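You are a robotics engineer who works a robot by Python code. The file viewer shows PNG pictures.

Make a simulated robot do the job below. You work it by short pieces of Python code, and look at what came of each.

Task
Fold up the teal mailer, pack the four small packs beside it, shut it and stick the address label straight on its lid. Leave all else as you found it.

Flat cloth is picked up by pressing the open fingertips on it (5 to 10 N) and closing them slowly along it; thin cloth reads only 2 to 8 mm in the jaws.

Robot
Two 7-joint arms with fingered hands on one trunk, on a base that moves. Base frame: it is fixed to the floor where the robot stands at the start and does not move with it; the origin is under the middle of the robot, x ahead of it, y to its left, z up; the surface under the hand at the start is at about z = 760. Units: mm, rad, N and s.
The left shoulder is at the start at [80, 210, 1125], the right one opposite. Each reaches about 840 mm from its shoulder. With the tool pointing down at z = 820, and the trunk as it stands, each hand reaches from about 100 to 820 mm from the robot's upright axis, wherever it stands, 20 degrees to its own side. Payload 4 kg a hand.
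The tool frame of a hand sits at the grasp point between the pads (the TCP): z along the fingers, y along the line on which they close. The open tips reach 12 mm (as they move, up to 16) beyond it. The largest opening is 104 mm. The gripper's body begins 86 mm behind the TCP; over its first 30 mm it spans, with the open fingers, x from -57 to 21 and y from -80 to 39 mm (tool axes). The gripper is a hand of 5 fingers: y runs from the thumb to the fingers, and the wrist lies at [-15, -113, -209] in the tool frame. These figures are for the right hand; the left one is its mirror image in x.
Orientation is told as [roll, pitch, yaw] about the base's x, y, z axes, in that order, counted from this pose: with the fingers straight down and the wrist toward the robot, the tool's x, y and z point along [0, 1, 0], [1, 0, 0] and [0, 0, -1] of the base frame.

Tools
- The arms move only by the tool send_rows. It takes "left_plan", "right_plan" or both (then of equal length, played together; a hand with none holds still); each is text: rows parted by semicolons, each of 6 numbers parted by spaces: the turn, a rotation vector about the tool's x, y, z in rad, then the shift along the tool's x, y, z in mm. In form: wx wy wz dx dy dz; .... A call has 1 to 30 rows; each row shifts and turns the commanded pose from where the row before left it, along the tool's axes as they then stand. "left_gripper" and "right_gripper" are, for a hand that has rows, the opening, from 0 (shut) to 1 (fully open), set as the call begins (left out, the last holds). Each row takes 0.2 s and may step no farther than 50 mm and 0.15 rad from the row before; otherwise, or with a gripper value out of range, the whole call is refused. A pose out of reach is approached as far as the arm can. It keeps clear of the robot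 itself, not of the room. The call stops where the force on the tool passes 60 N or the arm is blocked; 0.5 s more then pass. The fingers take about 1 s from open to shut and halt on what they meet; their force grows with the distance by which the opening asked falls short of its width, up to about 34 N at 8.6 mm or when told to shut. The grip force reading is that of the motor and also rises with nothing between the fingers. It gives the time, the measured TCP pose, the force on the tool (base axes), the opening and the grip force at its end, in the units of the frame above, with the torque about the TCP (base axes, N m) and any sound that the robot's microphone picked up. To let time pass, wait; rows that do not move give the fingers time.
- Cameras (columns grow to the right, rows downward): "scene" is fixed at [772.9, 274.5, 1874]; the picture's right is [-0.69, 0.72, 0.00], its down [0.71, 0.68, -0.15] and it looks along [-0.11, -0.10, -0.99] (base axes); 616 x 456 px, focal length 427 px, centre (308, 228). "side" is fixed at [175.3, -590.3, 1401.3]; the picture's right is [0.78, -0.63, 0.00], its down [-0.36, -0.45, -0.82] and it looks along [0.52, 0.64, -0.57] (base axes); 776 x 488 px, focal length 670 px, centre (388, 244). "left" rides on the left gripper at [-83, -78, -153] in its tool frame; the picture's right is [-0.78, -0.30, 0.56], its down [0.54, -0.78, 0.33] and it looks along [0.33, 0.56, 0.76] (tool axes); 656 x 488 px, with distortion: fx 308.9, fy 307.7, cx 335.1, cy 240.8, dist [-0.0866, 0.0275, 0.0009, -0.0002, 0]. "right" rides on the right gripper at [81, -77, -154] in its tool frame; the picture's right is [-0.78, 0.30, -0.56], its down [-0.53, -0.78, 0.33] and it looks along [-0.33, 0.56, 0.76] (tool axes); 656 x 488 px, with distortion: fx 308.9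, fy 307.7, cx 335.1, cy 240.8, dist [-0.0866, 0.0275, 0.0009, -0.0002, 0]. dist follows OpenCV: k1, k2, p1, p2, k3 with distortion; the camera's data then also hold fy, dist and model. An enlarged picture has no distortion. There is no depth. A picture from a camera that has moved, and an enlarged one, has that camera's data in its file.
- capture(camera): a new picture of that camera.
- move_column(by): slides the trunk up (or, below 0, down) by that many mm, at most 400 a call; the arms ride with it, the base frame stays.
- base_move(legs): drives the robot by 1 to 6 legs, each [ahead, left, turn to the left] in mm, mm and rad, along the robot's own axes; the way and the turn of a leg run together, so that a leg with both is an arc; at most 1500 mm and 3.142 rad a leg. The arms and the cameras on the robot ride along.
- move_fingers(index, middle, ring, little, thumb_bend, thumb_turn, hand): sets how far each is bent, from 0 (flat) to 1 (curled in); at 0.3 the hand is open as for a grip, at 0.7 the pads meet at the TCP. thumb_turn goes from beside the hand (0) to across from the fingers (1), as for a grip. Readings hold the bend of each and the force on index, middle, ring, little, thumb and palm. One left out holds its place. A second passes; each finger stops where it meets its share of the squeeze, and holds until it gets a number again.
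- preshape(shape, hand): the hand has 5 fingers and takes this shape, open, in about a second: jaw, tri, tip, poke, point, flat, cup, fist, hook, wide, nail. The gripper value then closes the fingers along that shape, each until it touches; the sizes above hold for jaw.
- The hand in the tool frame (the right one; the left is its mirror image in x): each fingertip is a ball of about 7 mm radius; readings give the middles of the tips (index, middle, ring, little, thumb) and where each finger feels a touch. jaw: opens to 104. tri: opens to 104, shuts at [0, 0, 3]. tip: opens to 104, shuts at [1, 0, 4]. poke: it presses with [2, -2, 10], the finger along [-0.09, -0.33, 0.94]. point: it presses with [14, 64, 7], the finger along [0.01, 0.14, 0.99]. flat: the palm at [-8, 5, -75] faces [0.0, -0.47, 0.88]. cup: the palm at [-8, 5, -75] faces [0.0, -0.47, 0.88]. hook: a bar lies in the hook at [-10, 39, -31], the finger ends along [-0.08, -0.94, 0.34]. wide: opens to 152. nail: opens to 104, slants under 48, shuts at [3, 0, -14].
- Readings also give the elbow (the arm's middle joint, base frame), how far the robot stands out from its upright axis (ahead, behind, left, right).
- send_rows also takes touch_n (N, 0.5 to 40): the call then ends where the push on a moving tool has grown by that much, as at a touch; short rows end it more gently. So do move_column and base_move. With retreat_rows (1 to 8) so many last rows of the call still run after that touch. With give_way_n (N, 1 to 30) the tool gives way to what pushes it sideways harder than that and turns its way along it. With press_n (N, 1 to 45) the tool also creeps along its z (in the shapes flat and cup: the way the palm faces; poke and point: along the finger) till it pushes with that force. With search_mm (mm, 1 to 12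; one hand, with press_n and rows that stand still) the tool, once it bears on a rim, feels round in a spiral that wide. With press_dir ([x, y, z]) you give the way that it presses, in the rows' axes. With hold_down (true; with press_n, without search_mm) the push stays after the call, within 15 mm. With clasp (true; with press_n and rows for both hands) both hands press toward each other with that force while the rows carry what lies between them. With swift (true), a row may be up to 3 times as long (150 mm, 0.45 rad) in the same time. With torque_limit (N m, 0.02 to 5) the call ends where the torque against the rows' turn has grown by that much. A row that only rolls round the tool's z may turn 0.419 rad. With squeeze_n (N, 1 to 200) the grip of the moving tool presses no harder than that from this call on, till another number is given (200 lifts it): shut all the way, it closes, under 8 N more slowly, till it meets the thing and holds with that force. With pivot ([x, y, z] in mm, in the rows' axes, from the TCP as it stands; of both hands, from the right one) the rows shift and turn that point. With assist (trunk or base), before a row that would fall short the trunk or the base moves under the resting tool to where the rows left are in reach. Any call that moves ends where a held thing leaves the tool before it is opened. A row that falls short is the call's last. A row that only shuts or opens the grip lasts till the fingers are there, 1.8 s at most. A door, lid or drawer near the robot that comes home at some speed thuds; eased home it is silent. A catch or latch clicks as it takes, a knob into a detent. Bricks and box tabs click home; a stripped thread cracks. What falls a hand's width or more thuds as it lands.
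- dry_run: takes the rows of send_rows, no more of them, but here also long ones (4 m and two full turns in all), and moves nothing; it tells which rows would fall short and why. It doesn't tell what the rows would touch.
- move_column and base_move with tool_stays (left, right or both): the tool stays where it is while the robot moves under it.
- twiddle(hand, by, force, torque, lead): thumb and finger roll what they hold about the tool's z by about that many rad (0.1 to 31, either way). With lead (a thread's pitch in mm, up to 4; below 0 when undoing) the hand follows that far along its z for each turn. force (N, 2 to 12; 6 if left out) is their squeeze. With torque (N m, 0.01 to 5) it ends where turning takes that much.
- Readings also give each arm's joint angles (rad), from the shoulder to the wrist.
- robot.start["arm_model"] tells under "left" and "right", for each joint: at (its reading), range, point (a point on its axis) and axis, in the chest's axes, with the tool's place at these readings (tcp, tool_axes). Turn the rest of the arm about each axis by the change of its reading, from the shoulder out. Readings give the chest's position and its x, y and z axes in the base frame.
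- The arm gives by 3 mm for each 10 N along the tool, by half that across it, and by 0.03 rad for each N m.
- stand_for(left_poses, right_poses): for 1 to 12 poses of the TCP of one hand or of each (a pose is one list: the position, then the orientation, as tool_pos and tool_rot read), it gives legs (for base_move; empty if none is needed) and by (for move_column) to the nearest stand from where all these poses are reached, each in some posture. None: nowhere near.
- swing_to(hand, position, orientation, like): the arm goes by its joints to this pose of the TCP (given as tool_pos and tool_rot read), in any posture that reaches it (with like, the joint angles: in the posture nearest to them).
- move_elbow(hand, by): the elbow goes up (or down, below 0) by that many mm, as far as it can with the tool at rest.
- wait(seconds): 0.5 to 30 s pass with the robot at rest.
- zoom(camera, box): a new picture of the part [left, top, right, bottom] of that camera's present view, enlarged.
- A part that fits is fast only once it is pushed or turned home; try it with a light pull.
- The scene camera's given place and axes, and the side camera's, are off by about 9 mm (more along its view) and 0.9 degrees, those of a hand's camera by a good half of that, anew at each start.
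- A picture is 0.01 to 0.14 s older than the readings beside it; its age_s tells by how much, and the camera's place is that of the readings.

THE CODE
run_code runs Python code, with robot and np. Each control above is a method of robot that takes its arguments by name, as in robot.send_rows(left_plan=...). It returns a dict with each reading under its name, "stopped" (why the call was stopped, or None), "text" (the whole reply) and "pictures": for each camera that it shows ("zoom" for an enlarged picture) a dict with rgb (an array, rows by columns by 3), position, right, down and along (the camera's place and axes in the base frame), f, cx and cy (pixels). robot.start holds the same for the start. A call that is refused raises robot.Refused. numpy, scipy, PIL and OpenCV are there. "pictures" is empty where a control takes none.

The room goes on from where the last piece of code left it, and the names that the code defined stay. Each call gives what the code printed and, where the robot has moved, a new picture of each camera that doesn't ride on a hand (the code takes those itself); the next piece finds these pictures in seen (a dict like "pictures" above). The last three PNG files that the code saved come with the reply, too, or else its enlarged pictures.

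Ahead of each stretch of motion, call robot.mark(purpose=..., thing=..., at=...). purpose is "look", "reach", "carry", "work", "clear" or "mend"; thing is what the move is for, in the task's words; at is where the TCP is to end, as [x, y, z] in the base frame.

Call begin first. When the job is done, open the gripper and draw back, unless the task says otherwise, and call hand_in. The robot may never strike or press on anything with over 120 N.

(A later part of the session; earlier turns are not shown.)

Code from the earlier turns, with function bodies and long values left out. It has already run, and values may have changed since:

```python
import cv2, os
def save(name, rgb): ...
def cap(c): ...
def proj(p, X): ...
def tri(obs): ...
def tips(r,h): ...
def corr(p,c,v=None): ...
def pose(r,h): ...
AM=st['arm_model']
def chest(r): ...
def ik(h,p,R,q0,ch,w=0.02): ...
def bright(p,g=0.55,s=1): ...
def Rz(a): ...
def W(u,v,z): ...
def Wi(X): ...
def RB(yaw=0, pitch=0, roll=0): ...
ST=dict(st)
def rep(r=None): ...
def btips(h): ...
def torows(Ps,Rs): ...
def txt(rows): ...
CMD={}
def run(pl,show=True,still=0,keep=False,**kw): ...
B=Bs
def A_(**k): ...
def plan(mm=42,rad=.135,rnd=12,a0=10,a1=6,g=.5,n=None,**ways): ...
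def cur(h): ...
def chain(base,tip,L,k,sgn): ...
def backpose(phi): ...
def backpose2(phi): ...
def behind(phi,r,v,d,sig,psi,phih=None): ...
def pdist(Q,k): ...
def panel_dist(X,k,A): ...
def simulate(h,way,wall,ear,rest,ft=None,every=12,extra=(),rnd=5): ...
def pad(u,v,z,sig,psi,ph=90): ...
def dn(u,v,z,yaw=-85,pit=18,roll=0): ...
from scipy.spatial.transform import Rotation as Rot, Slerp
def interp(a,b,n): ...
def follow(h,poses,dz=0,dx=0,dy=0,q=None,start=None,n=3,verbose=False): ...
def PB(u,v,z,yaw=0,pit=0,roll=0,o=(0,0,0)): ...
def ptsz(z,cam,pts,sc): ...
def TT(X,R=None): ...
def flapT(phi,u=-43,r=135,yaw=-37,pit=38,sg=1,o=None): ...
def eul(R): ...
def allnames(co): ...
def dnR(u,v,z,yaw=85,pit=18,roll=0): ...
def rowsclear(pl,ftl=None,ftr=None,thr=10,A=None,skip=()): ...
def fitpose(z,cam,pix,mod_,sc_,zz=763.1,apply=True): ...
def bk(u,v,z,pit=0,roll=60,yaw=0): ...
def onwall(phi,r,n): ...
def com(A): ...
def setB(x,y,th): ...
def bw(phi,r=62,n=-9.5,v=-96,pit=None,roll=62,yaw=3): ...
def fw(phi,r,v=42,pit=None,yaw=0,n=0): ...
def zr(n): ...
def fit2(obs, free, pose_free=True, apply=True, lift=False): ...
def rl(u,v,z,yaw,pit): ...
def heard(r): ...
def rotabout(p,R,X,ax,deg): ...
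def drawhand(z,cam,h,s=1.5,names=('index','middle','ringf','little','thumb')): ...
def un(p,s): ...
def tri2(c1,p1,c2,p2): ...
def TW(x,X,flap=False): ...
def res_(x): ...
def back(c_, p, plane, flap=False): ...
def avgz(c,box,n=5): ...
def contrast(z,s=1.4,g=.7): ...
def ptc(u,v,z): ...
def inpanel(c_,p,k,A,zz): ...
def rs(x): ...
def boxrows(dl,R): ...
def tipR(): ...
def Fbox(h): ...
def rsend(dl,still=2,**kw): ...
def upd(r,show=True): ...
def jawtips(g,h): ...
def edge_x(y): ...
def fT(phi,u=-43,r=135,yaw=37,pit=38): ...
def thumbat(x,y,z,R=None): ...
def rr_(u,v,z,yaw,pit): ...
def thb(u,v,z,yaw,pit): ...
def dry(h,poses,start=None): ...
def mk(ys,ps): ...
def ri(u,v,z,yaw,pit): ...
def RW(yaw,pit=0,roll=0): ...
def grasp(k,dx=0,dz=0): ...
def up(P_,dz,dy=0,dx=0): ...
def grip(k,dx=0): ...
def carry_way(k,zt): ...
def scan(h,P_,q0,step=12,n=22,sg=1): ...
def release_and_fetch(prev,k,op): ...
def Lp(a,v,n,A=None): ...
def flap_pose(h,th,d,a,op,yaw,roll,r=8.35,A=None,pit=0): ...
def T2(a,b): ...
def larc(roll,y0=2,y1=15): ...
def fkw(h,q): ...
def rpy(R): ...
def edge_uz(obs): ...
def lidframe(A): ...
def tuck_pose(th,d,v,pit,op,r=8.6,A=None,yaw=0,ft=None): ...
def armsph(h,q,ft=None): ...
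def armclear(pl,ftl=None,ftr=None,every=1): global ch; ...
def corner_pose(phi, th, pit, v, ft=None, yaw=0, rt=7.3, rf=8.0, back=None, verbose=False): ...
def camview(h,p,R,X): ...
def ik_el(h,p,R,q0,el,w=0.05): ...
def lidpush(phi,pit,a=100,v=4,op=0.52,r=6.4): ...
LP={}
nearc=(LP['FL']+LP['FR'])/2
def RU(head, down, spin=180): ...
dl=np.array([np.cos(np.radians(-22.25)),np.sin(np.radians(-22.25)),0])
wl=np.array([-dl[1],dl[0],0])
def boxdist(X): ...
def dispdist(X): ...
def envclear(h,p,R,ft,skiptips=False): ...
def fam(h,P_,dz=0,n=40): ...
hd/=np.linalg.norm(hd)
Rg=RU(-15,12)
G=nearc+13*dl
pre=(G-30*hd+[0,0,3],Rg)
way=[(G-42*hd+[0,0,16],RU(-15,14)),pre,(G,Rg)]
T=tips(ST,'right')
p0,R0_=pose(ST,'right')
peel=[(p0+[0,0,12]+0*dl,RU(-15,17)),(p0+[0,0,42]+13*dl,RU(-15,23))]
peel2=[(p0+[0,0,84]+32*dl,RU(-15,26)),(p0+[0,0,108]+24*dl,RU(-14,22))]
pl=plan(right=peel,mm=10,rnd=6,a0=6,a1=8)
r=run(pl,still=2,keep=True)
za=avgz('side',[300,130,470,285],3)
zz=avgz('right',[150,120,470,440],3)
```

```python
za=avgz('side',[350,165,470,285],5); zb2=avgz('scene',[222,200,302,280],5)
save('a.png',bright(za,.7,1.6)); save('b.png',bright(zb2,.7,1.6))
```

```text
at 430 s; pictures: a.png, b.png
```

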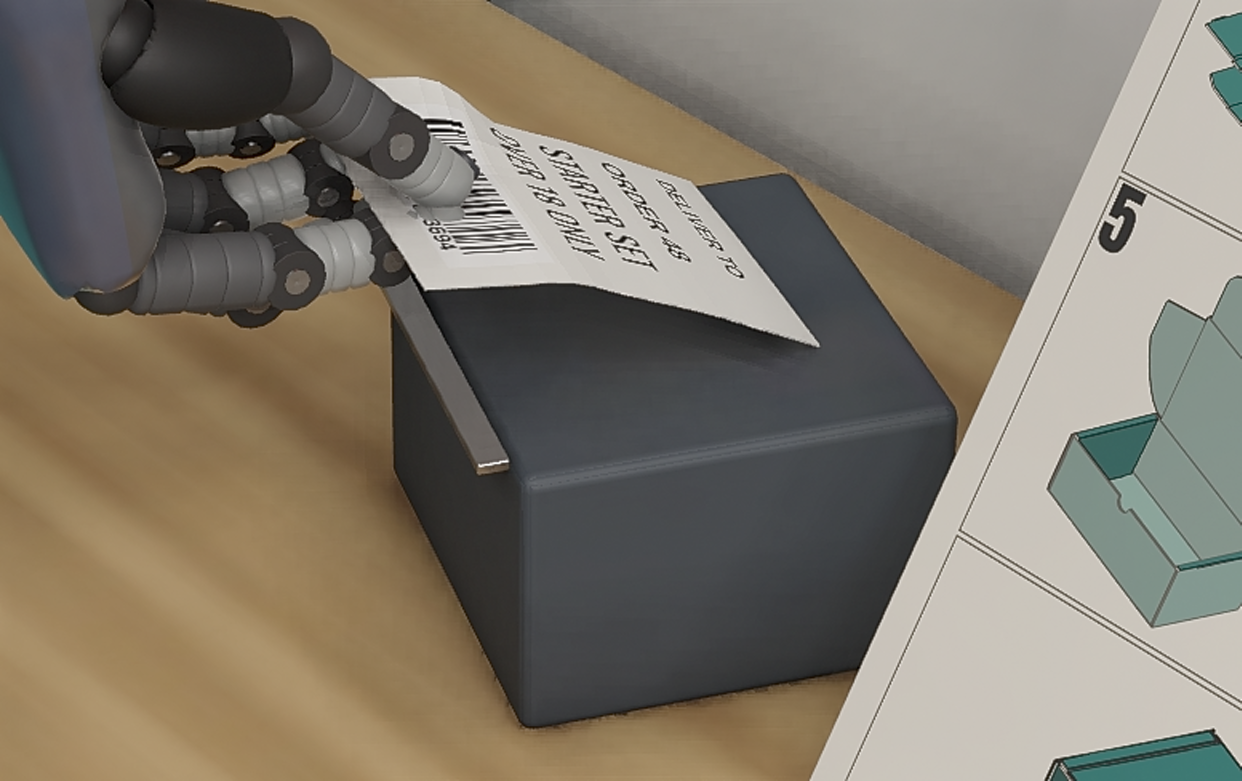

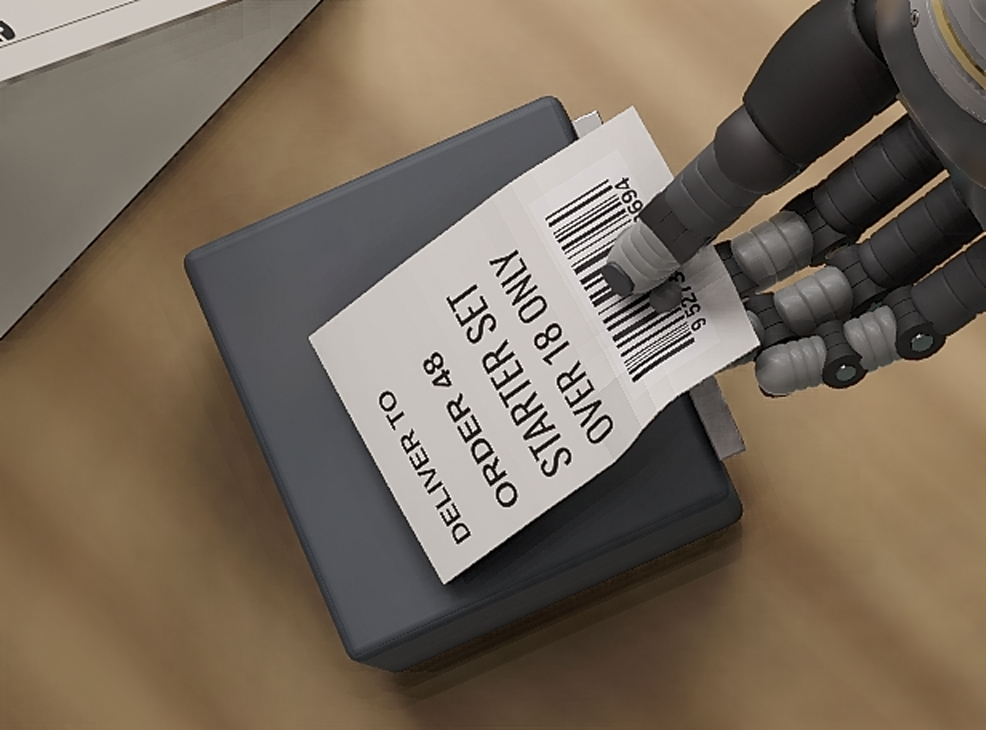

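```python
ca=corr(za,'side'); cb2=corr(zb2,'scene'); p,R=pose(ST,'right'); LH={}
for nm,a,b in [('FR',(428,291),(633,106)),('BR',(820,347),(308,338)),('BL',(691,174),(444,584))]:
    X,res=tri([(ca,un(a,1.6)),(cb2,un(b,1.6))]); LH[nm]=R.T@(X-p); print(nm,X.round(1),LH[nm].round(1),np.round(res,1).tolist())
d=R@(LH['BL']-LH['BR']); print(np.linalg.norm(d),np.degrees(np.arctan2(d[1],d[0]))-90,d[2])
```

```text
FR [693.8  80.6 878.9] [ 36.9   7.  -13.1] [[-1.0, 0.1], [-0.9, 0.1]]
BR [794.9  54.4 836.7] [36.4  5.7 99.5] [[0.4, -0.0], [0.4, -0.0]]
BL [815.9 127.5 844.5] [-39.6  -2.4  98. ] [[-0.3, 0.0], [-0.3, 0.0]]
76.40305716555005 -16.03182739227468 7.708754335474625
at 430 s; pictures: none, as the robot has not moved
```

```python
ftP=np.array(ST['right_fingertips']); print(ftP.round(1))
hov=(W(-36,-18.5,136),RU(-7.3,22))
wayC=[(np.array([708,116,912.]),RU(-14,19)),(np.array([600,165,920.]),RU(-11,19)),(W(-20,-24,150),RU(-8,21)),hov]
pl=plan(right=wayC,rnd=25,a1=6); armclear(pl,every=2)
print([(envclear('right',p,R,ftP)['box'][0],round(min((p+R@LH[k])[2] for k in ('BR','BL')))) for p,R in zip(*pl['right'])])
t_=robot.dry_run(right_plan=txt(torows(*pl['right'])))['text']; print(t_[:60])
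if t_.startswith('every row'):
    robot.mark(purpose='carry',thing='address label',at=[float(x) for x in W(-33,-19,118)])
    r=run(pl,still=2); heard(r)
    za=avgz('side',[130,170,280,300],5); zb2=avgz('scene',[340,140,440,250],5); zz=avgz('right',[150,150,470,440],3)
    save('a.png',bright(za,.7,1.6)); save('b.png',bright(zb2,.7,1.6)); save('d.png',bright(zz,.7,1.6))
```

```text
[[  5.3   5.6   5.2]
 [-10.9   4.5   4.3]
 [-28.4   0.1   0.1]
 [-41.8  -0.3 -12.9]
 [  0.   -3.9   1.8]]
0:227 elbow-elbow | 2:206 elbow-elbow | 4:196 elbow-fore | 6:161 elbow-fore | 8:105 elbow-wrist | 10:77 elbow-wrist
[(103, 835), (102, 850), (94, 872), (77, 878), (60, 881), (49, 880), (47, 877), (45, 874), (42, 869), (37, 863), (32, 858), (29, 854)]
every row is in reach
right fingertips at the last pose, as 
t 432.5 stopped: None
  * left_mean force [-0.15, 0.23, -0.25]
  * right_mean force [-0.53, 0.32, 0.08]
  * right_touch [[5.6, 0.7, 3.9], [-10.4, -0.5, 2.5], None, None, [0.5, 0.0, 2.0]]
  * right joints allow a turn about the tool's z of [1.396, -1.745]
  left tcp [426.2 470.8 898.1] box [-81.5 214.8 137.6] rpy [-15.3 -22.5 -29.7] F(box) [-0.  -0.5  0.1] w 50.6 ff [0.0, 0.1, 0.0, 0.1, 0.1, 0.0] 
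      q [ 0.01  0.15  1.    1.5   0.93 -1.75 -1.38] elbow [145.4, 366.3, 1018.1]
  right tcp [434.2 234.7 895.4] box [-36.3 -17.  134.9] rpy [  0.2  68.5 173. ] F(box) [0.2 0.7 0.3] w 0.0 ff [7.9, 3.9, 0.1, 0.0, 12.0, 0.0] 
      q [-1.2   0.26  0.18  1.44 -0.55 -1.47 -2.  ] elbow [126.5, 16.1, 1019.1]
at 433 s; pictures: scene, side, a.png, b.png, d.png
```

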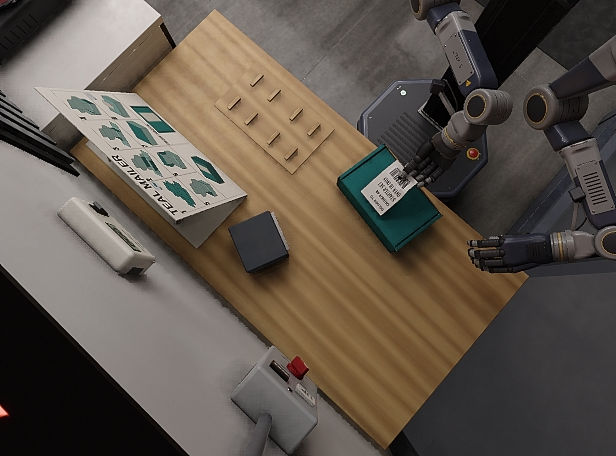

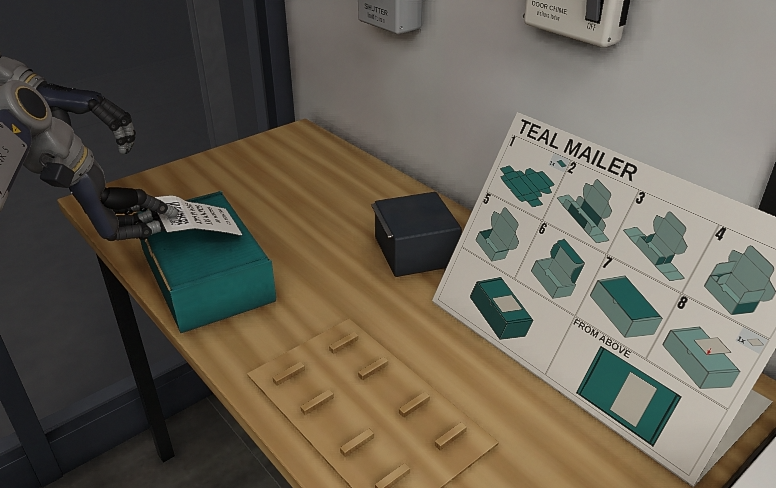

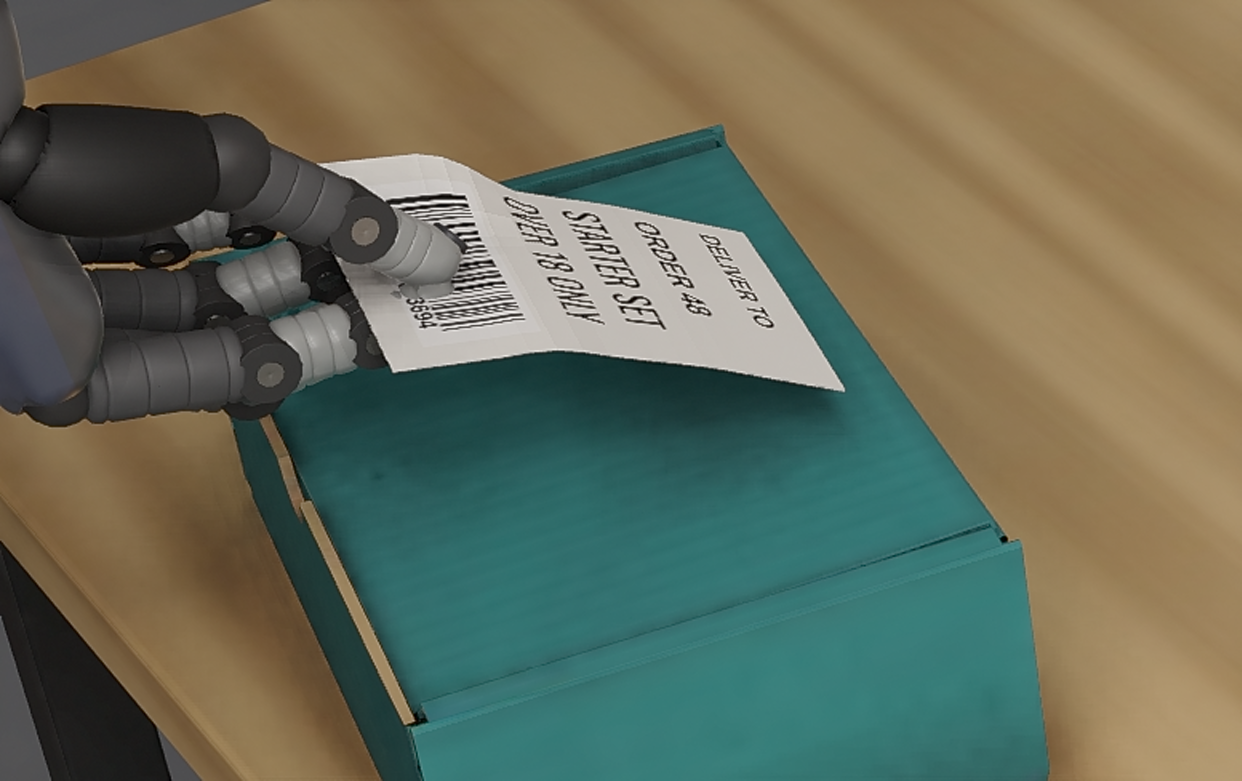

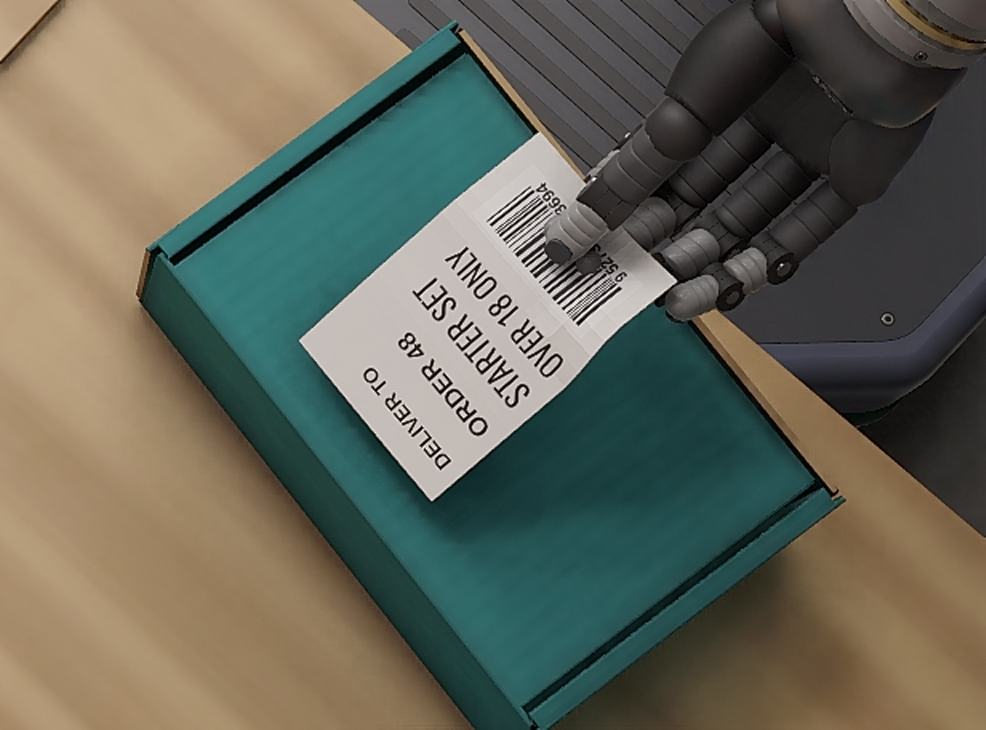

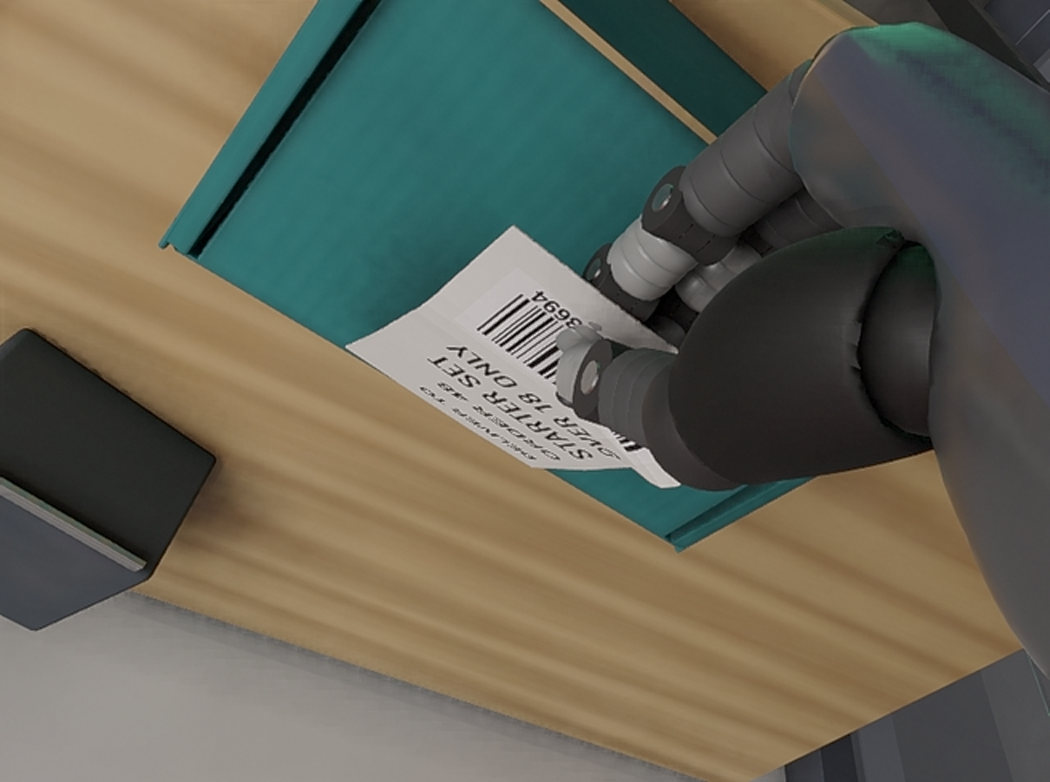

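```python
ca=corr(za,'side'); cb2=corr(zb2,'scene'); p,R=pose(ST,'right'); LB_={}
for nm,a,b in [('FR',(393,373),(539,131)),('BR',(845,391),(299,342)),('BL',(743,232),(433,502)),('kinkR',(558,351),(443,212)),('kinkL',(514,190),(564,388)),('boxBR',(1021,541),(147,249)),('boxBL',(722,125),(539,729)),('boxFR',(411,728),(454,21))]:
    X,res=tri([(ca,un(a,1.6)),(cb2,un(b,1.6))]); LH[nm]=R.T@(X-p); LB_[nm]=Wi(X); print(nm,Wi(X).round(1),LH[nm].round(1),np.round(res,1).tolist())
d=LB_['BL']-LB_['BR']; print('far edge',np.linalg.norm(d),np.degrees(np.arctan2(d[1],d[0]))-90,d[2])
d=LB_['BR']-LB_['FR']; print('right edge',np.linalg.norm(d),np.degrees(np.arctan2(d[1],d[0])))
```

```text
FR [-51.9 -55.4 132.8] [ 37.8   8.3 -14.9] [[0.1, 0.0], [0.1, -0.0]]
BR [ 52.7 -51.3  90.9] [37.1  8.8 97.9] [[0.1, 0.0], [0.1, -0.0]]
BL [52.1 24.7 96.5] [-38.9   2.8  97.5] [[-0.5, -0.0], [-0.3, 0.1]]
kinkR [-11.7 -53.1 124.3] [36.8  1.4 25.7] [[6.7, 0.7], [4.1, -1.5]]
kinkL [ -3.   22.  126.9] [-37.9  -5.2  35.1] [[0.7, 0.1], [0.5, -0.2]]
boxBR [  72.9 -114.7   78. ] [101.   14.2 119.5] [[0.1, 0.0], [0.1, -0.0]]
boxBL [ 70.7 111.8  79.5] [-125.3   10.6  123.6] [[-3.7, -0.4], [-2.7, 0.8]]
boxFR [ -72.8 -114.8   77.8] [ 96.4  67.8 -15.9] [[1.2, 0.1], [0.7, -0.3]]
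far edge 76.18914132765566 0.45562755801132937 5.602572988819134
right edge 112.8065079837782 2.23353080574637
at 433 s; pictures: none, as the robot has not moved
```

```python
import inspect
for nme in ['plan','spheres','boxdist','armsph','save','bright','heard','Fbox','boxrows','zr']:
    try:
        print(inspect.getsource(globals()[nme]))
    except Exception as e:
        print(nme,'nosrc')
print(LH); print(LP if 'LP' in globals() else None)
rep()
print(btips('right')); print(btips('left'))
zs=avgz('side',[130,170,280,300],4); zc=avgz('scene',[340,140,440,250],4)
save(bright(zs,.8,1),'a.png') if False else None
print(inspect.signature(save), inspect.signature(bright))
```

```text
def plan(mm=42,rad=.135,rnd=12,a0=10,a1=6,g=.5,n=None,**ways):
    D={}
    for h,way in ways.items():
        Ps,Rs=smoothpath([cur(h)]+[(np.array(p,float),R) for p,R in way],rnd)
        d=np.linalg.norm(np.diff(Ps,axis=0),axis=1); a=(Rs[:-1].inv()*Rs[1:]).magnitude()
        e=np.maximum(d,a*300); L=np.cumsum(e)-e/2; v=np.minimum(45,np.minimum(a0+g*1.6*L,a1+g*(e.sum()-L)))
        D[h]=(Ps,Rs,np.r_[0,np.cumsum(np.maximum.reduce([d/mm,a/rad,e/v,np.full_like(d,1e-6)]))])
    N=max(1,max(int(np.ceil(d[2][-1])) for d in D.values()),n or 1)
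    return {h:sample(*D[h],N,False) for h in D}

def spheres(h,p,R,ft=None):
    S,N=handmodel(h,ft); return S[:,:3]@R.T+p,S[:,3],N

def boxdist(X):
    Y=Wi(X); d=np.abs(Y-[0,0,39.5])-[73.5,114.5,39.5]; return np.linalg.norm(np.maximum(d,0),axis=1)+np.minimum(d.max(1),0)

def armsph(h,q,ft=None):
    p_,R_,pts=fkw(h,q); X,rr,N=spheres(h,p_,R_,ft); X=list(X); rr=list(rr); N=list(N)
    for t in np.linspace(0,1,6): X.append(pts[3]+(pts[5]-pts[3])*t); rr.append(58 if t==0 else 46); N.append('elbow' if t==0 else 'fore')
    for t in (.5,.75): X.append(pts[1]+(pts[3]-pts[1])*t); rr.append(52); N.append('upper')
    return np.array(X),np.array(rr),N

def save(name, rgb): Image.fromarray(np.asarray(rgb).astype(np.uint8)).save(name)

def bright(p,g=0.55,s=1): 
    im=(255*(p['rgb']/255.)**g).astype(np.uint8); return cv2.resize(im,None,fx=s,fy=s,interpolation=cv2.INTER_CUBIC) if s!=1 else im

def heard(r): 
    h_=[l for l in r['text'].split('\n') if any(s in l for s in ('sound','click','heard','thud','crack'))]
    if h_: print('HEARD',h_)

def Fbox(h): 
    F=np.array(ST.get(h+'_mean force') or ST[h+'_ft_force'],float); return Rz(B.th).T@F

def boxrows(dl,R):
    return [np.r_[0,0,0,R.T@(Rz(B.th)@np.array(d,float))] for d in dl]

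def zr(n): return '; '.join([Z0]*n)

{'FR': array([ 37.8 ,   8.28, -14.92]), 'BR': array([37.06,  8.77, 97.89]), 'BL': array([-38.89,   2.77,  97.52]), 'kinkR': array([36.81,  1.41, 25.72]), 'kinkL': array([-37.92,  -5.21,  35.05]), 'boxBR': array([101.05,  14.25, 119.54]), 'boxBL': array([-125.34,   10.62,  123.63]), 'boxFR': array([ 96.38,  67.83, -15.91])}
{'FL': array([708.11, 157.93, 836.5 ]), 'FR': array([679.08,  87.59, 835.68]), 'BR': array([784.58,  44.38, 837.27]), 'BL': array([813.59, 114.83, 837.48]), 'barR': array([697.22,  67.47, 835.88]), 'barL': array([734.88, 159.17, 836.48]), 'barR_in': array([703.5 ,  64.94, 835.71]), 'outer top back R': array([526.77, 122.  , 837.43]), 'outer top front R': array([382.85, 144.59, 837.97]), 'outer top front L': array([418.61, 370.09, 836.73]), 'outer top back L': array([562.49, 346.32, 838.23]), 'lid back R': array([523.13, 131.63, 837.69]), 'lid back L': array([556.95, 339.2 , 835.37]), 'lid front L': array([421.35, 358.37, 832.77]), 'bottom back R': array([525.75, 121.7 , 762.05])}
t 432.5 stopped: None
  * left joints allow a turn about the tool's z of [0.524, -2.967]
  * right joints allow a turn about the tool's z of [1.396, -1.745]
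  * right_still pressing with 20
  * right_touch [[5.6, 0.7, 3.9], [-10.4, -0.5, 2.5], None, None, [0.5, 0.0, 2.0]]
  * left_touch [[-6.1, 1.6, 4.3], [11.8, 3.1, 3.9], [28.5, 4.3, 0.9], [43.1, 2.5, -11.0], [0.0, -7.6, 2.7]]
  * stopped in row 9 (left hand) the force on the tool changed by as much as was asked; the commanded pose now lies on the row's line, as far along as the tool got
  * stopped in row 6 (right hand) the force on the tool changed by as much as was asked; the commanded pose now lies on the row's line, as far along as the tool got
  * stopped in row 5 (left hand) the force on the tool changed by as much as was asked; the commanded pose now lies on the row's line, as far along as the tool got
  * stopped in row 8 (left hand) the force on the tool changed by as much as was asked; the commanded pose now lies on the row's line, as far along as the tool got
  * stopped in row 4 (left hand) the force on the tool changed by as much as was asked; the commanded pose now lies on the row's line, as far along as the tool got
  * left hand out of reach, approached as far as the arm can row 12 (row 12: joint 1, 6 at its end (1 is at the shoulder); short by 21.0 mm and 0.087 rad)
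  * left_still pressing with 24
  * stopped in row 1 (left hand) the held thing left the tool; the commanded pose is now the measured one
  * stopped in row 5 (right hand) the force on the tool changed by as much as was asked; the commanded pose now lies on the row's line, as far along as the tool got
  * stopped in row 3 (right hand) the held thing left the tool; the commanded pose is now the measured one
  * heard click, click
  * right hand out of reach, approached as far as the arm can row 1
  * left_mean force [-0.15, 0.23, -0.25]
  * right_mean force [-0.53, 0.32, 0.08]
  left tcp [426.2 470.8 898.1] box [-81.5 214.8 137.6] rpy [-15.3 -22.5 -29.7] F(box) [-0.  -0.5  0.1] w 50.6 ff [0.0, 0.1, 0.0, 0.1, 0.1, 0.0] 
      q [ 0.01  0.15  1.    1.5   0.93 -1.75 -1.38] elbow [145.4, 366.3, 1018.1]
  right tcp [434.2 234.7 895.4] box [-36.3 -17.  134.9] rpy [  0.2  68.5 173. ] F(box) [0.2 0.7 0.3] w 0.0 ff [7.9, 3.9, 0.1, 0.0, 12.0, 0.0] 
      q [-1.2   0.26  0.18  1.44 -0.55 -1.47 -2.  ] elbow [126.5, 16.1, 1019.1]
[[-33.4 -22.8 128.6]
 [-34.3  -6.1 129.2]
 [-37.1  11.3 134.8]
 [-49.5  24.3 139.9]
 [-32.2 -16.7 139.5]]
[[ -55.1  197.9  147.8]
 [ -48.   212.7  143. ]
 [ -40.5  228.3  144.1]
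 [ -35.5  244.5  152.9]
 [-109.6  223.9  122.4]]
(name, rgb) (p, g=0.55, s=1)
at 433 s; pictures: 1194_zoom.png, 1195_zoom.png, 1196_zoom.png
```

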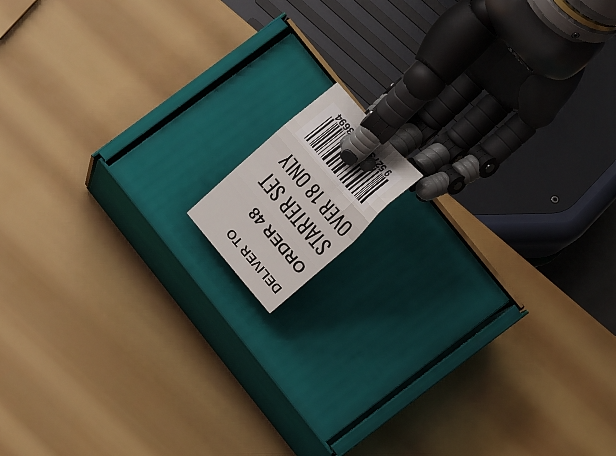

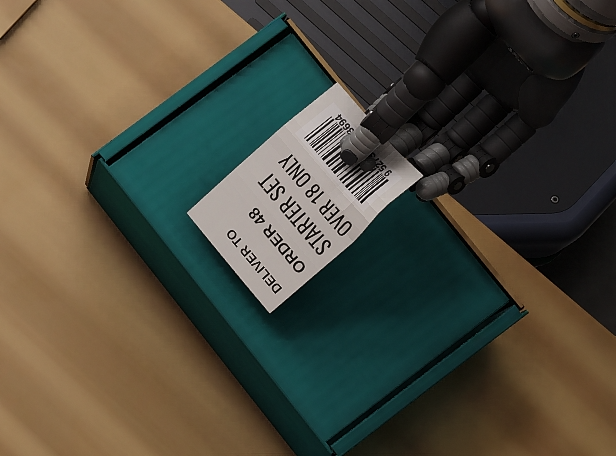

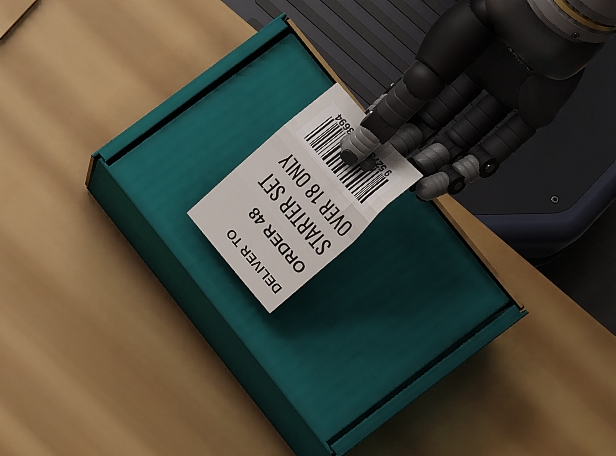

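```python
s=cap('scene'); d=cap('side')
save('a.png',bright(s,.8,2)); save('b.png',bright(d,.8,1.6)); save('c.png',bright(zs,.8,1))
```

```text
at 433 s; pictures: a.png, b.png, c.png
```

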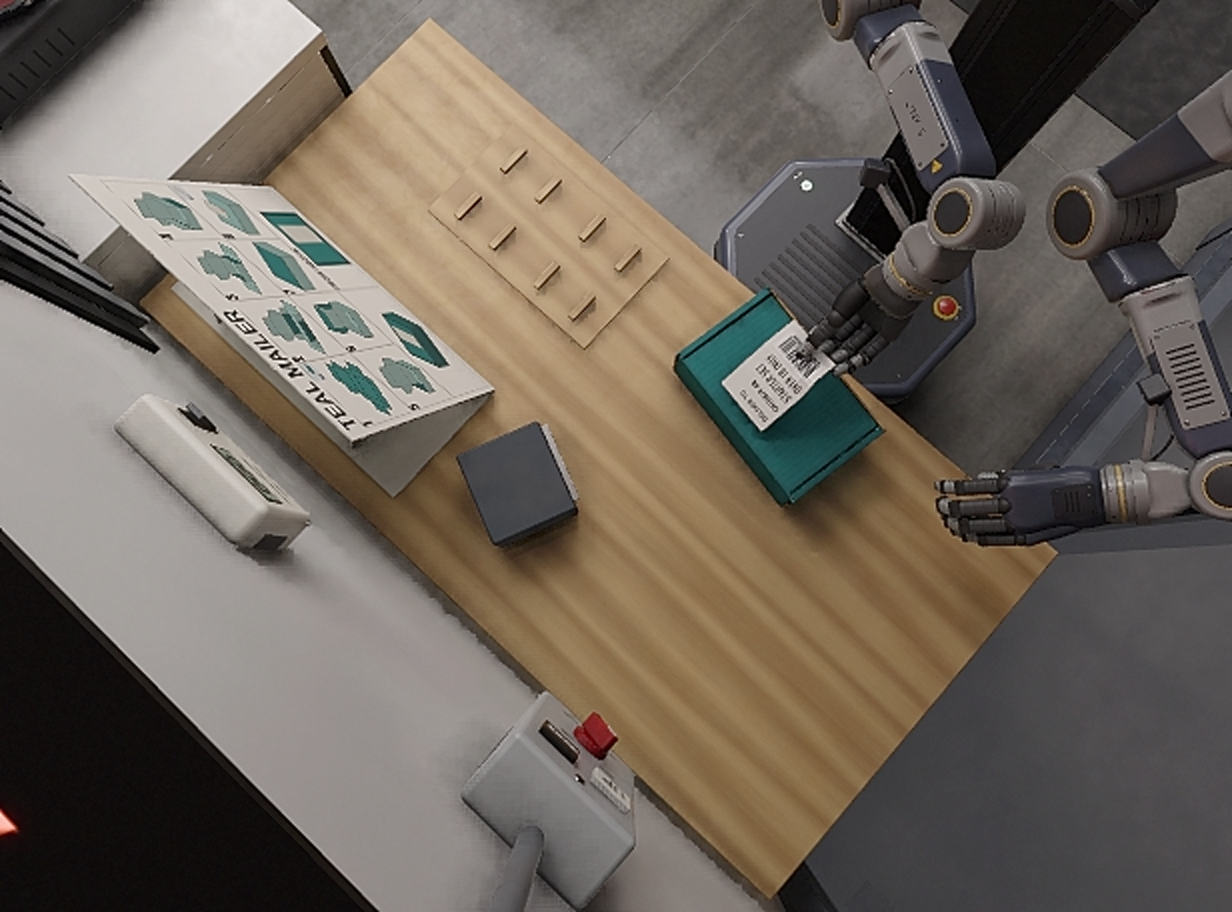

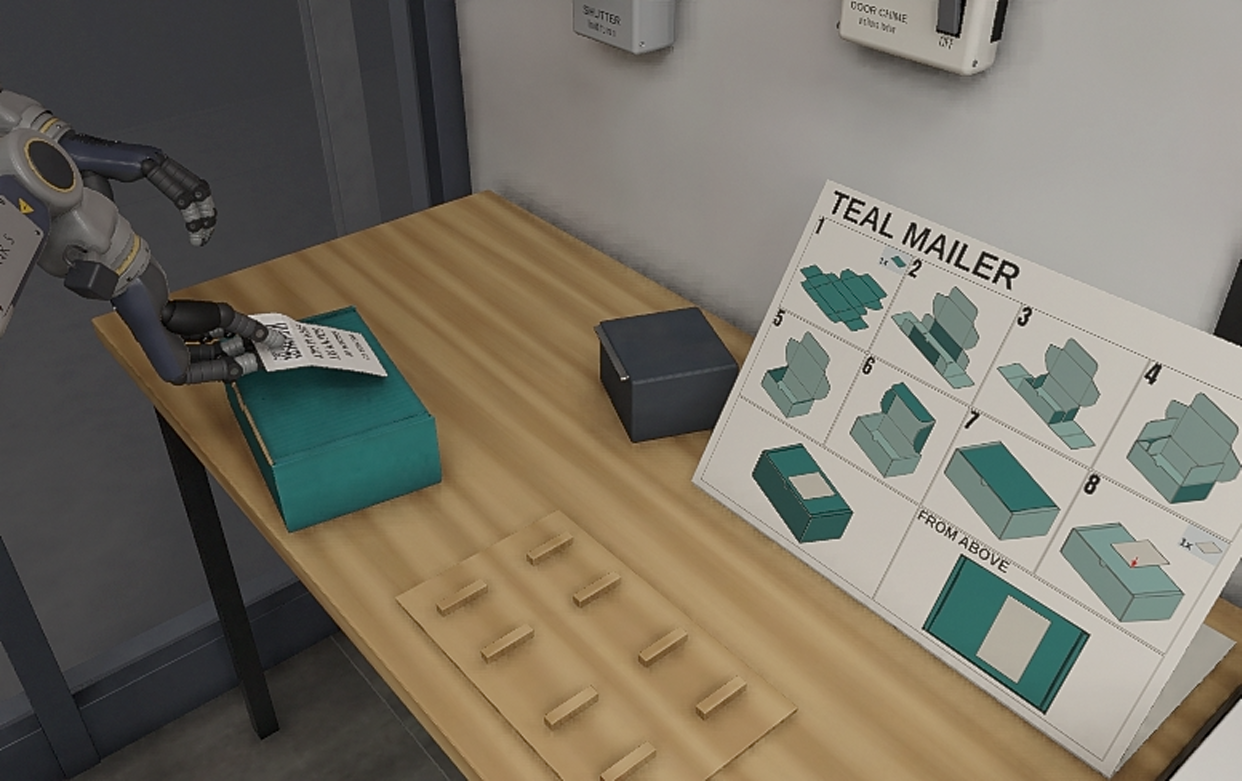

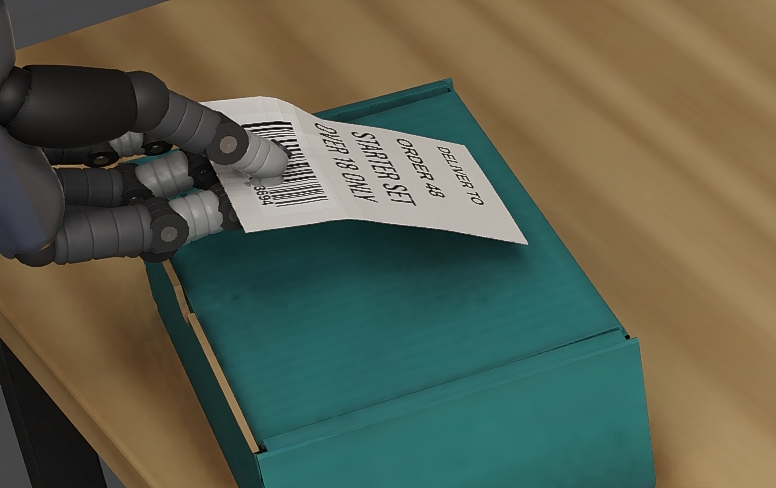

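```python
p0,R0_=cur('right')
ftR=np.array(ST['right_fingertips'])
def labpts(p,R): return {k:Wi(p+R@LH[k]).round(1) for k in ('FR','kinkR','kinkL','BR','BL')}
print(labpts(p0,R0_))
def placepose(down_extra,zedge=76.8,u=57,v=-20):
    # level + square the far edge, then pitch about it
    e=R0_@(LH['BL']-LH['BR']); e/=np.linalg.norm(e)
    tv=Rz(B.th)@np.array([0,1.,0])
    ax=np.cross(e,tv); Q=Rot.from_rotvec(ax/np.linalg.norm(ax)*np.arcsin(np.linalg.norm(ax))).as_matrix()
    R=Rot.from_rotvec(tv*np.radians(down_extra)).as_matrix()@Q@R0_
    mid=(LH['BL']+LH['BR'])/2
    return W(u,v,zedge)-R@mid,R
for de in (-2,0,2,4,6):
    p,R=placepose(de)
    print(de,Wi(p).round(1),labpts(p,R),envclear('right',p,R,ftR))
    print('   ',follow('right',[(p,R)])[0], 'z axis',(Rz(B.th).T@R[:,2]).round(3))
```

```text
{'FR': array([-51.9, -55.4, 132.8]), 'kinkR': array([-11.7, -53.1, 124.3]), 'kinkL': array([ -3. ,  22. , 126.9]), 'BR': array([ 52.7, -51.3,  90.9]), 'BL': array([52.1, 24.7, 96.5])}
-2 [-33.1 -20.  115. ] {'FR': array([-49.1, -58.3, 115.1]), 'kinkR': array([ -8.5, -56.9, 107.9]), 'kinkL': array([  0.8,  18. , 105.3]), 'BR': array([ 57. , -58.1,  76.8]), 'BL': array([57. , 18.1, 76.8])} {'box': (6, 'middle'), 'table': (85, 'middle'), 'disp': (300, 'index_tip')}
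    [(0, 281, 6, np.float64(0.56))] z axis [ 0.94 -0.01 -0.34]
0 [-31.7 -20.  118.2] {'FR': array([-47.7, -58.3, 118.8]), 'kinkR': array([ -7.4, -56.9, 110.2]), 'kinkL': array([  1.9,  18. , 107.3]), 'BR': array([ 57. , -58.1,  76.8]), 'BL': array([57. , 18.1, 76.8])} {'box': (10, 'middle'), 'table': (89, 'middle'), 'disp': (299, 'index_tip')}
    [(0, 280, 6, np.float64(0.53))] z axis [ 0.93 -0.01 -0.37]
2 [-30.2 -20.  121.2] {'FR': array([-46.2, -58.3, 122.4]), 'kinkR': array([ -6.2, -56.9, 112.4]), 'kinkL': array([  3. ,  18. , 109.2]), 'BR': array([ 57. , -58.1,  76.8]), 'BL': array([57. , 18.1, 76.8])} {'box': (15, 'middle'), 'table': (94, 'middle'), 'disp': (298, 'index_tip')}
    [(0, 279, 6, np.float64(0.51))] z axis [ 0.92 -0.01 -0.4 ]
4 [-28.6 -20.  124.3] {'FR': array([-44.5, -58.3, 126. ]), 'kinkR': array([ -4.9, -56.9, 114.6]), 'kinkL': array([  4.1,  18. , 111. ]), 'BR': array([ 57. , -58.1,  76.8]), 'BL': array([57. , 18.1, 76.8])} {'box': (19, 'middle'), 'table': (98, 'middle'), 'disp': (297, 'index_tip')}
    [(0, 277, 6, np.float64(0.49))] z axis [ 0.9  -0.01 -0.43]
6 [-26.9 -20.  127.2] {'FR': array([-42.7, -58.3, 129.5]), 'kinkR': array([ -3.6, -56.9, 116.7]), 'kinkL': array([  5.3,  18. , 112.8]), 'BR': array([ 57. , -58.1,  76.8]), 'BL': array([57. , 18.1, 76.8])} {'box': (24, 'middle'), 'table': (103, 'middle'), 'disp': (296, 'thumb_tip')}
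    [(0, 276, 6, np.float64(0.46))] z axis [ 0.89 -0.01 -0.46]
at 433 s; pictures: none, as the robot has not moved
```

```python
pR,RR=placepose(2)
qR=ik('right',pR,RR,np.array(ST['right_joint angles']),chest(ST))[0]
ch=chest(ST)
b_,rb_,Nb_=armsph('right',qR,ftR)
rg=np.array(AM['left']['range']); print(rg)
def evalL(tipW,tiploc,R,ft,q0=None):
    p=tipW-R@tiploc
    out,q=follow('left',[(p,R)],n=8,q=q0)
    a,ra,Na=armsph('left',q,ft)
    D=np.linalg.norm(a[:,None]-b_[None],axis=2)-ra[:,None]-rb_[None]; j,k=np.unravel_index(D.argmin(),D.shape)
    return out[0],q.round(2),round(D[j,k]),Na[j],Nb_[k]
ftJ=jawtips(0,'left')
for yaw in (-30,-45,-60,-75,-90):
    for pit in (0,15):
        print('jaw',yaw,pit,evalL(W(48,-20,84),np.array([2.5,7,4]),RB(yaw,pit,0),ftJ))
```

```text
[[-1.87  1.87]
 [-1.15  2.16]
 [-2.57  2.57]
 [ 0.03  2.57]
 [-2.86  2.86]
 [-2.01  2.01]
 [-3.    3.  ]]
jaw -30 0 ((0, 583, 6, np.float64(0.92)), array([-0.55,  0.19,  0.37,  1.47,  0.27, -1.08, -0.57]), -45, 'fore', 'wrist')
jaw -30 15 ((0, 586, 4, np.float64(1.06)), array([-0.49,  0.02,  0.33,  1.51,  0.59, -0.78, -0.8 ]), -22, 'cam', 'ring')
jaw -45 0 ((0, 587, 6, np.float64(0.79)), array([-0.5 ,  0.26,  0.43,  1.39,  0.4 , -1.22, -0.94]), -31, 'fore', 'wrist')
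jaw -45 15 ((0, 590, 6, np.float64(0.95)), array([-0.46,  0.13,  0.47,  1.4 ,  0.76, -1.06, -1.19]), -31, 'cam', 'ring')
jaw -60 0 ((0, 590, 6, np.float64(0.63)), array([-0.43,  0.36,  0.43,  1.28,  0.46, -1.37, -1.24]), -36, 'fore', 'wrist')
jaw -60 15 ((0, 594, 6, np.float64(0.68)), array([-0.38,  0.28,  0.51,  1.25,  0.77, -1.32, -1.47]), -4, 'fore', 'wrist')
jaw -75 0 ((0, 594, 6, np.float64(0.5)), array([-0.34,  0.46,  0.37,  1.14,  0.48, -1.51, -1.49]), -33, 'fore', 'wrist')
jaw -75 15 ((0, 598, 6, np.float64(0.48)), array([-0.25,  0.44,  0.45,  1.05,  0.72, -1.53, -1.68]), -13, 'fore', 'wrist')
jaw -90 0 ((0, 597, 6, np.float64(0.39)), array([-0.26,  0.56,  0.28,  0.98,  0.49, -1.62, -1.7 ]), -38, 'fore', 'wrist')
jaw -90 15 ((0, 602, 6, np.float64(0.35)), array([-0.15,  0.59,  0.33,  0.81,  0.68, -1.65, -1.87]), -28, 'elbow', 'wrist')
at 433 s; pictures: none, as the robot has not moved
```

```python
print(fkw('left',np.array(ST['left_joint angles']))[2].round()); print(fkw('right',qR)[2].round())
```

```text
[[ 110.  382. 1384.]
 [ 110.  382. 1314.]
 [ 124.  382. 1225.]
 [ 145.  365. 1016.]
 [ 194.  447. 1037.]
 [ 303.  620. 1040.]
 [ 348.  577. 1007.]]
[[ 110.  -38. 1384.]
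 [ 110.  -38. 1314.]
 [ 121.  -13. 1228.]
 [ 135.   31. 1022.]
 [ 187.  109. 1050.]
 [ 299.  279. 1068.]
 [ 332.  270. 1007.]]
at 433 s; pictures: none, as the robot has not moved
```

```python
def scanL(p,R,ft,label='',els=((250,520,1090),(280,560,1160),(250,470,1050),(300,450,1090))):
    res=[]
    for el in els:
        q,e=ik_el('left',p,R,np.array(ST['left_joint angles']),el,w=.2)
        a,ra,Na=armsph('left',q,ft)
        D=np.linalg.norm(a[:,None]-b_[None],axis=2)-ra[:,None]-rb_[None]; j,k=np.unravel_index(D.argmin(),D.shape)
        m=np.minimum(q-rg[:,0],rg[:,1]-q); pts=fkw('left',q)[2]
        res.append((round(e,2),q.round(2),'m%d %.2f'%(m.argmin()+1,m.min()),round(D[j,k]),Na[j],Nb_[k],pts[3].round(),pts[5].round()))
    for r_ in res: print(label,*r_)
for yaw in (-45,-60,-75,-90):
    for pit in (0,20):
        R=RB(yaw,pit,0); scanL(W(48,-20,84)-R@np.array([2.5,7,4]),R,ftJ,'jaw %d %d'%(yaw,pit),els=((250,520,1090),(280,590,1200)))
```

```text
jaw -45 0 0.0 [ 0.75  0.72 -1.6   1.39  0.92 -0.79 -0.31] m3 0.97 3 cam ring [ 242.  531. 1089.] [ 457.  323. 1058.]
jaw -45 0 0.01 [ 0.65  1.07 -1.97  1.39  1.09 -0.49  0.01] m3 0.59 2 cam ring [ 310.  558. 1176.] [ 456.  324. 1058.]
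jaw -45 20 0.01 [ 1.    0.76 -1.92  1.38  1.56 -0.29 -0.9 ] m3 0.64 -31 cam ring [ 210.  570. 1102.] [ 418.  377. 1004.]
jaw -45 20 0.01 [ 0.84  1.   -2.15  1.38  2.84 -0.05 -1.86] m5 0.02 -31 cam ring [ 271.  585. 1163.] [ 418.  376. 1004.]
jaw -60 0 0.0 [ 0.68  0.72 -1.47  1.28  1.16 -0.91 -0.76] m3 1.09 4 cam ring [ 251.  521. 1088.] [ 486.  336. 1058.]
jaw -60 0 0.01 [ 0.63  1.07 -1.91  1.28  1.56 -0.56 -0.65] m3 0.65 4 cam ring [ 315.  553. 1176.] [ 485.  336. 1058.]
jaw -60 20 0.01 [ 0.9   0.73 -1.7   1.21  1.84 -0.65 -1.38] m3 0.87 5 cam ring [ 220.  551. 1092.] [ 463.  397. 1004.]
jaw -60 20 0.0 [ 0.74  1.07 -2.14  1.22  2.84 -0.38 -1.9 ] m5 0.02 5 cam ring [ 297.  575. 1180.] [ 462.  397. 1004.]
jaw -75 0 0.0 [ 0.57  0.74 -1.33  1.14  1.31 -1.07 -1.12] m6 0.94 24 cam ring [ 268.  505. 1090.] [ 517.  340. 1058.]
jaw -75 0 0.01 [ 0.56  1.07 -1.84  1.15  1.82 -0.74 -1.12] m3 0.73 24 cam ring [ 324.  540. 1174.] [ 517.  340. 1058.]
jaw -75 20 0.0 [ 0.7   0.73 -1.43  1.    1.86 -0.99 -1.61] m4 0.97 46 cam ring [ 248.  524. 1088.] [ 510.  405. 1004.]
jaw -75 20 0.01 [ 0.64  1.05 -2.01  1.    2.65 -0.74 -1.89] m5 0.21 45 cam ring [ 311.  555. 1173.] [ 510.  405. 1004.]
jaw -90 0 0.01 [ 0.43  0.78 -1.2   0.99  1.38 -1.24 -1.42] m6 0.77 48 index thumb_tip [ 289.  485. 1096.] [ 548.  336. 1058.]
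jaw -90 0 0.02 [ 0.47  1.06 -1.75  0.99  1.92 -0.95 -1.45] m3 0.81 48 index thumb_tip [ 337.  518. 1171.] [ 548.  336. 1058.]
jaw -90 20 0.01 [ 0.46  0.78 -1.19  0.74  1.82 -1.29 -1.82] m4 0.70 45 index thumb_tip [ 286.  490. 1096.] [ 558.  400. 1004.]
jaw -90 20 0.02 [ 0.48  1.02 -1.85  0.74  2.53 -1.08 -1.97] m5 0.33 45 index thumb_tip [ 331.  518. 1163.] [ 558.  400. 1004.]
at 433 s; pictures: none, as the robot has not moved
```

```python
pR,RR=placepose(2,zedge=76.8)
robot.mark(purpose='carry',thing='address label',at=[round(float(x)) for x in pR])
pl=plan(right=[(pR,RR)],mm=6,rad=.03,a0=4,a1=2.5)
print(len(pl['right'][0])-1)
r=run(pl,show=False,still=2,keep=True)
def brief():
    for h in ('left','right'):
        p,R=pose(ST,h); print(h,'box',Wi(p).round(1),'F',Fbox(h).round(1),'w',ST[h+'_gripper_width'],'ff',ST[h+'_finger forces'],'q',np.round(ST[h+'_joint angles'],2))
print(r['stopped']); brief()
zs=avgz('side',[130,170,280,300],4); zc=avgz('scene',[340,140,440,250],4)
def mark(z,c,pts,s=1.6,g=.8):
    im=bright(z,g,s).copy(); q=corr(z,c)
    for X in pts:
        uv=(proj(q,W(*X))+.5)*s-.5; cv2.circle(im,(int(round(uv[0])),int(round(uv[1]))),3,(255,0,255),1,cv2.LINE_AA)
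    return im
TG=[(57,-58,76.8),(57,18,76.8),(-57,-58,73.5),(-57,18,73.5)]
CN=[(72,-114,77.5),(72,114,77.5),(-73,-114,77.5),(-73,114,77.5)]
save('a.png',mark(zs,'side',TG+CN)); save('b.png',mark(zc,'scene',TG+CN))
```

```text
5
None
left box [-81.6 214.7 137.7] F [-0.   0.3  0. ] w 50.6 ff [0.0, 0.0, 0.1, 0.0, 0.0, 0.0] q [ 0.01  0.15  1.    1.5   0.93 -1.75 -1.38]
right box [-31.  -20.5 120.5] F [ 0.1  0.3 -0.1] w 0.0 ff [7.4, 3.3, 0.0, 0.0, 10.9, 0.0] q [-1.18  0.31  0.19  1.35 -0.55 -1.5  -2.04]
at 434 s; pictures: scene, side, a.png, b.png
```

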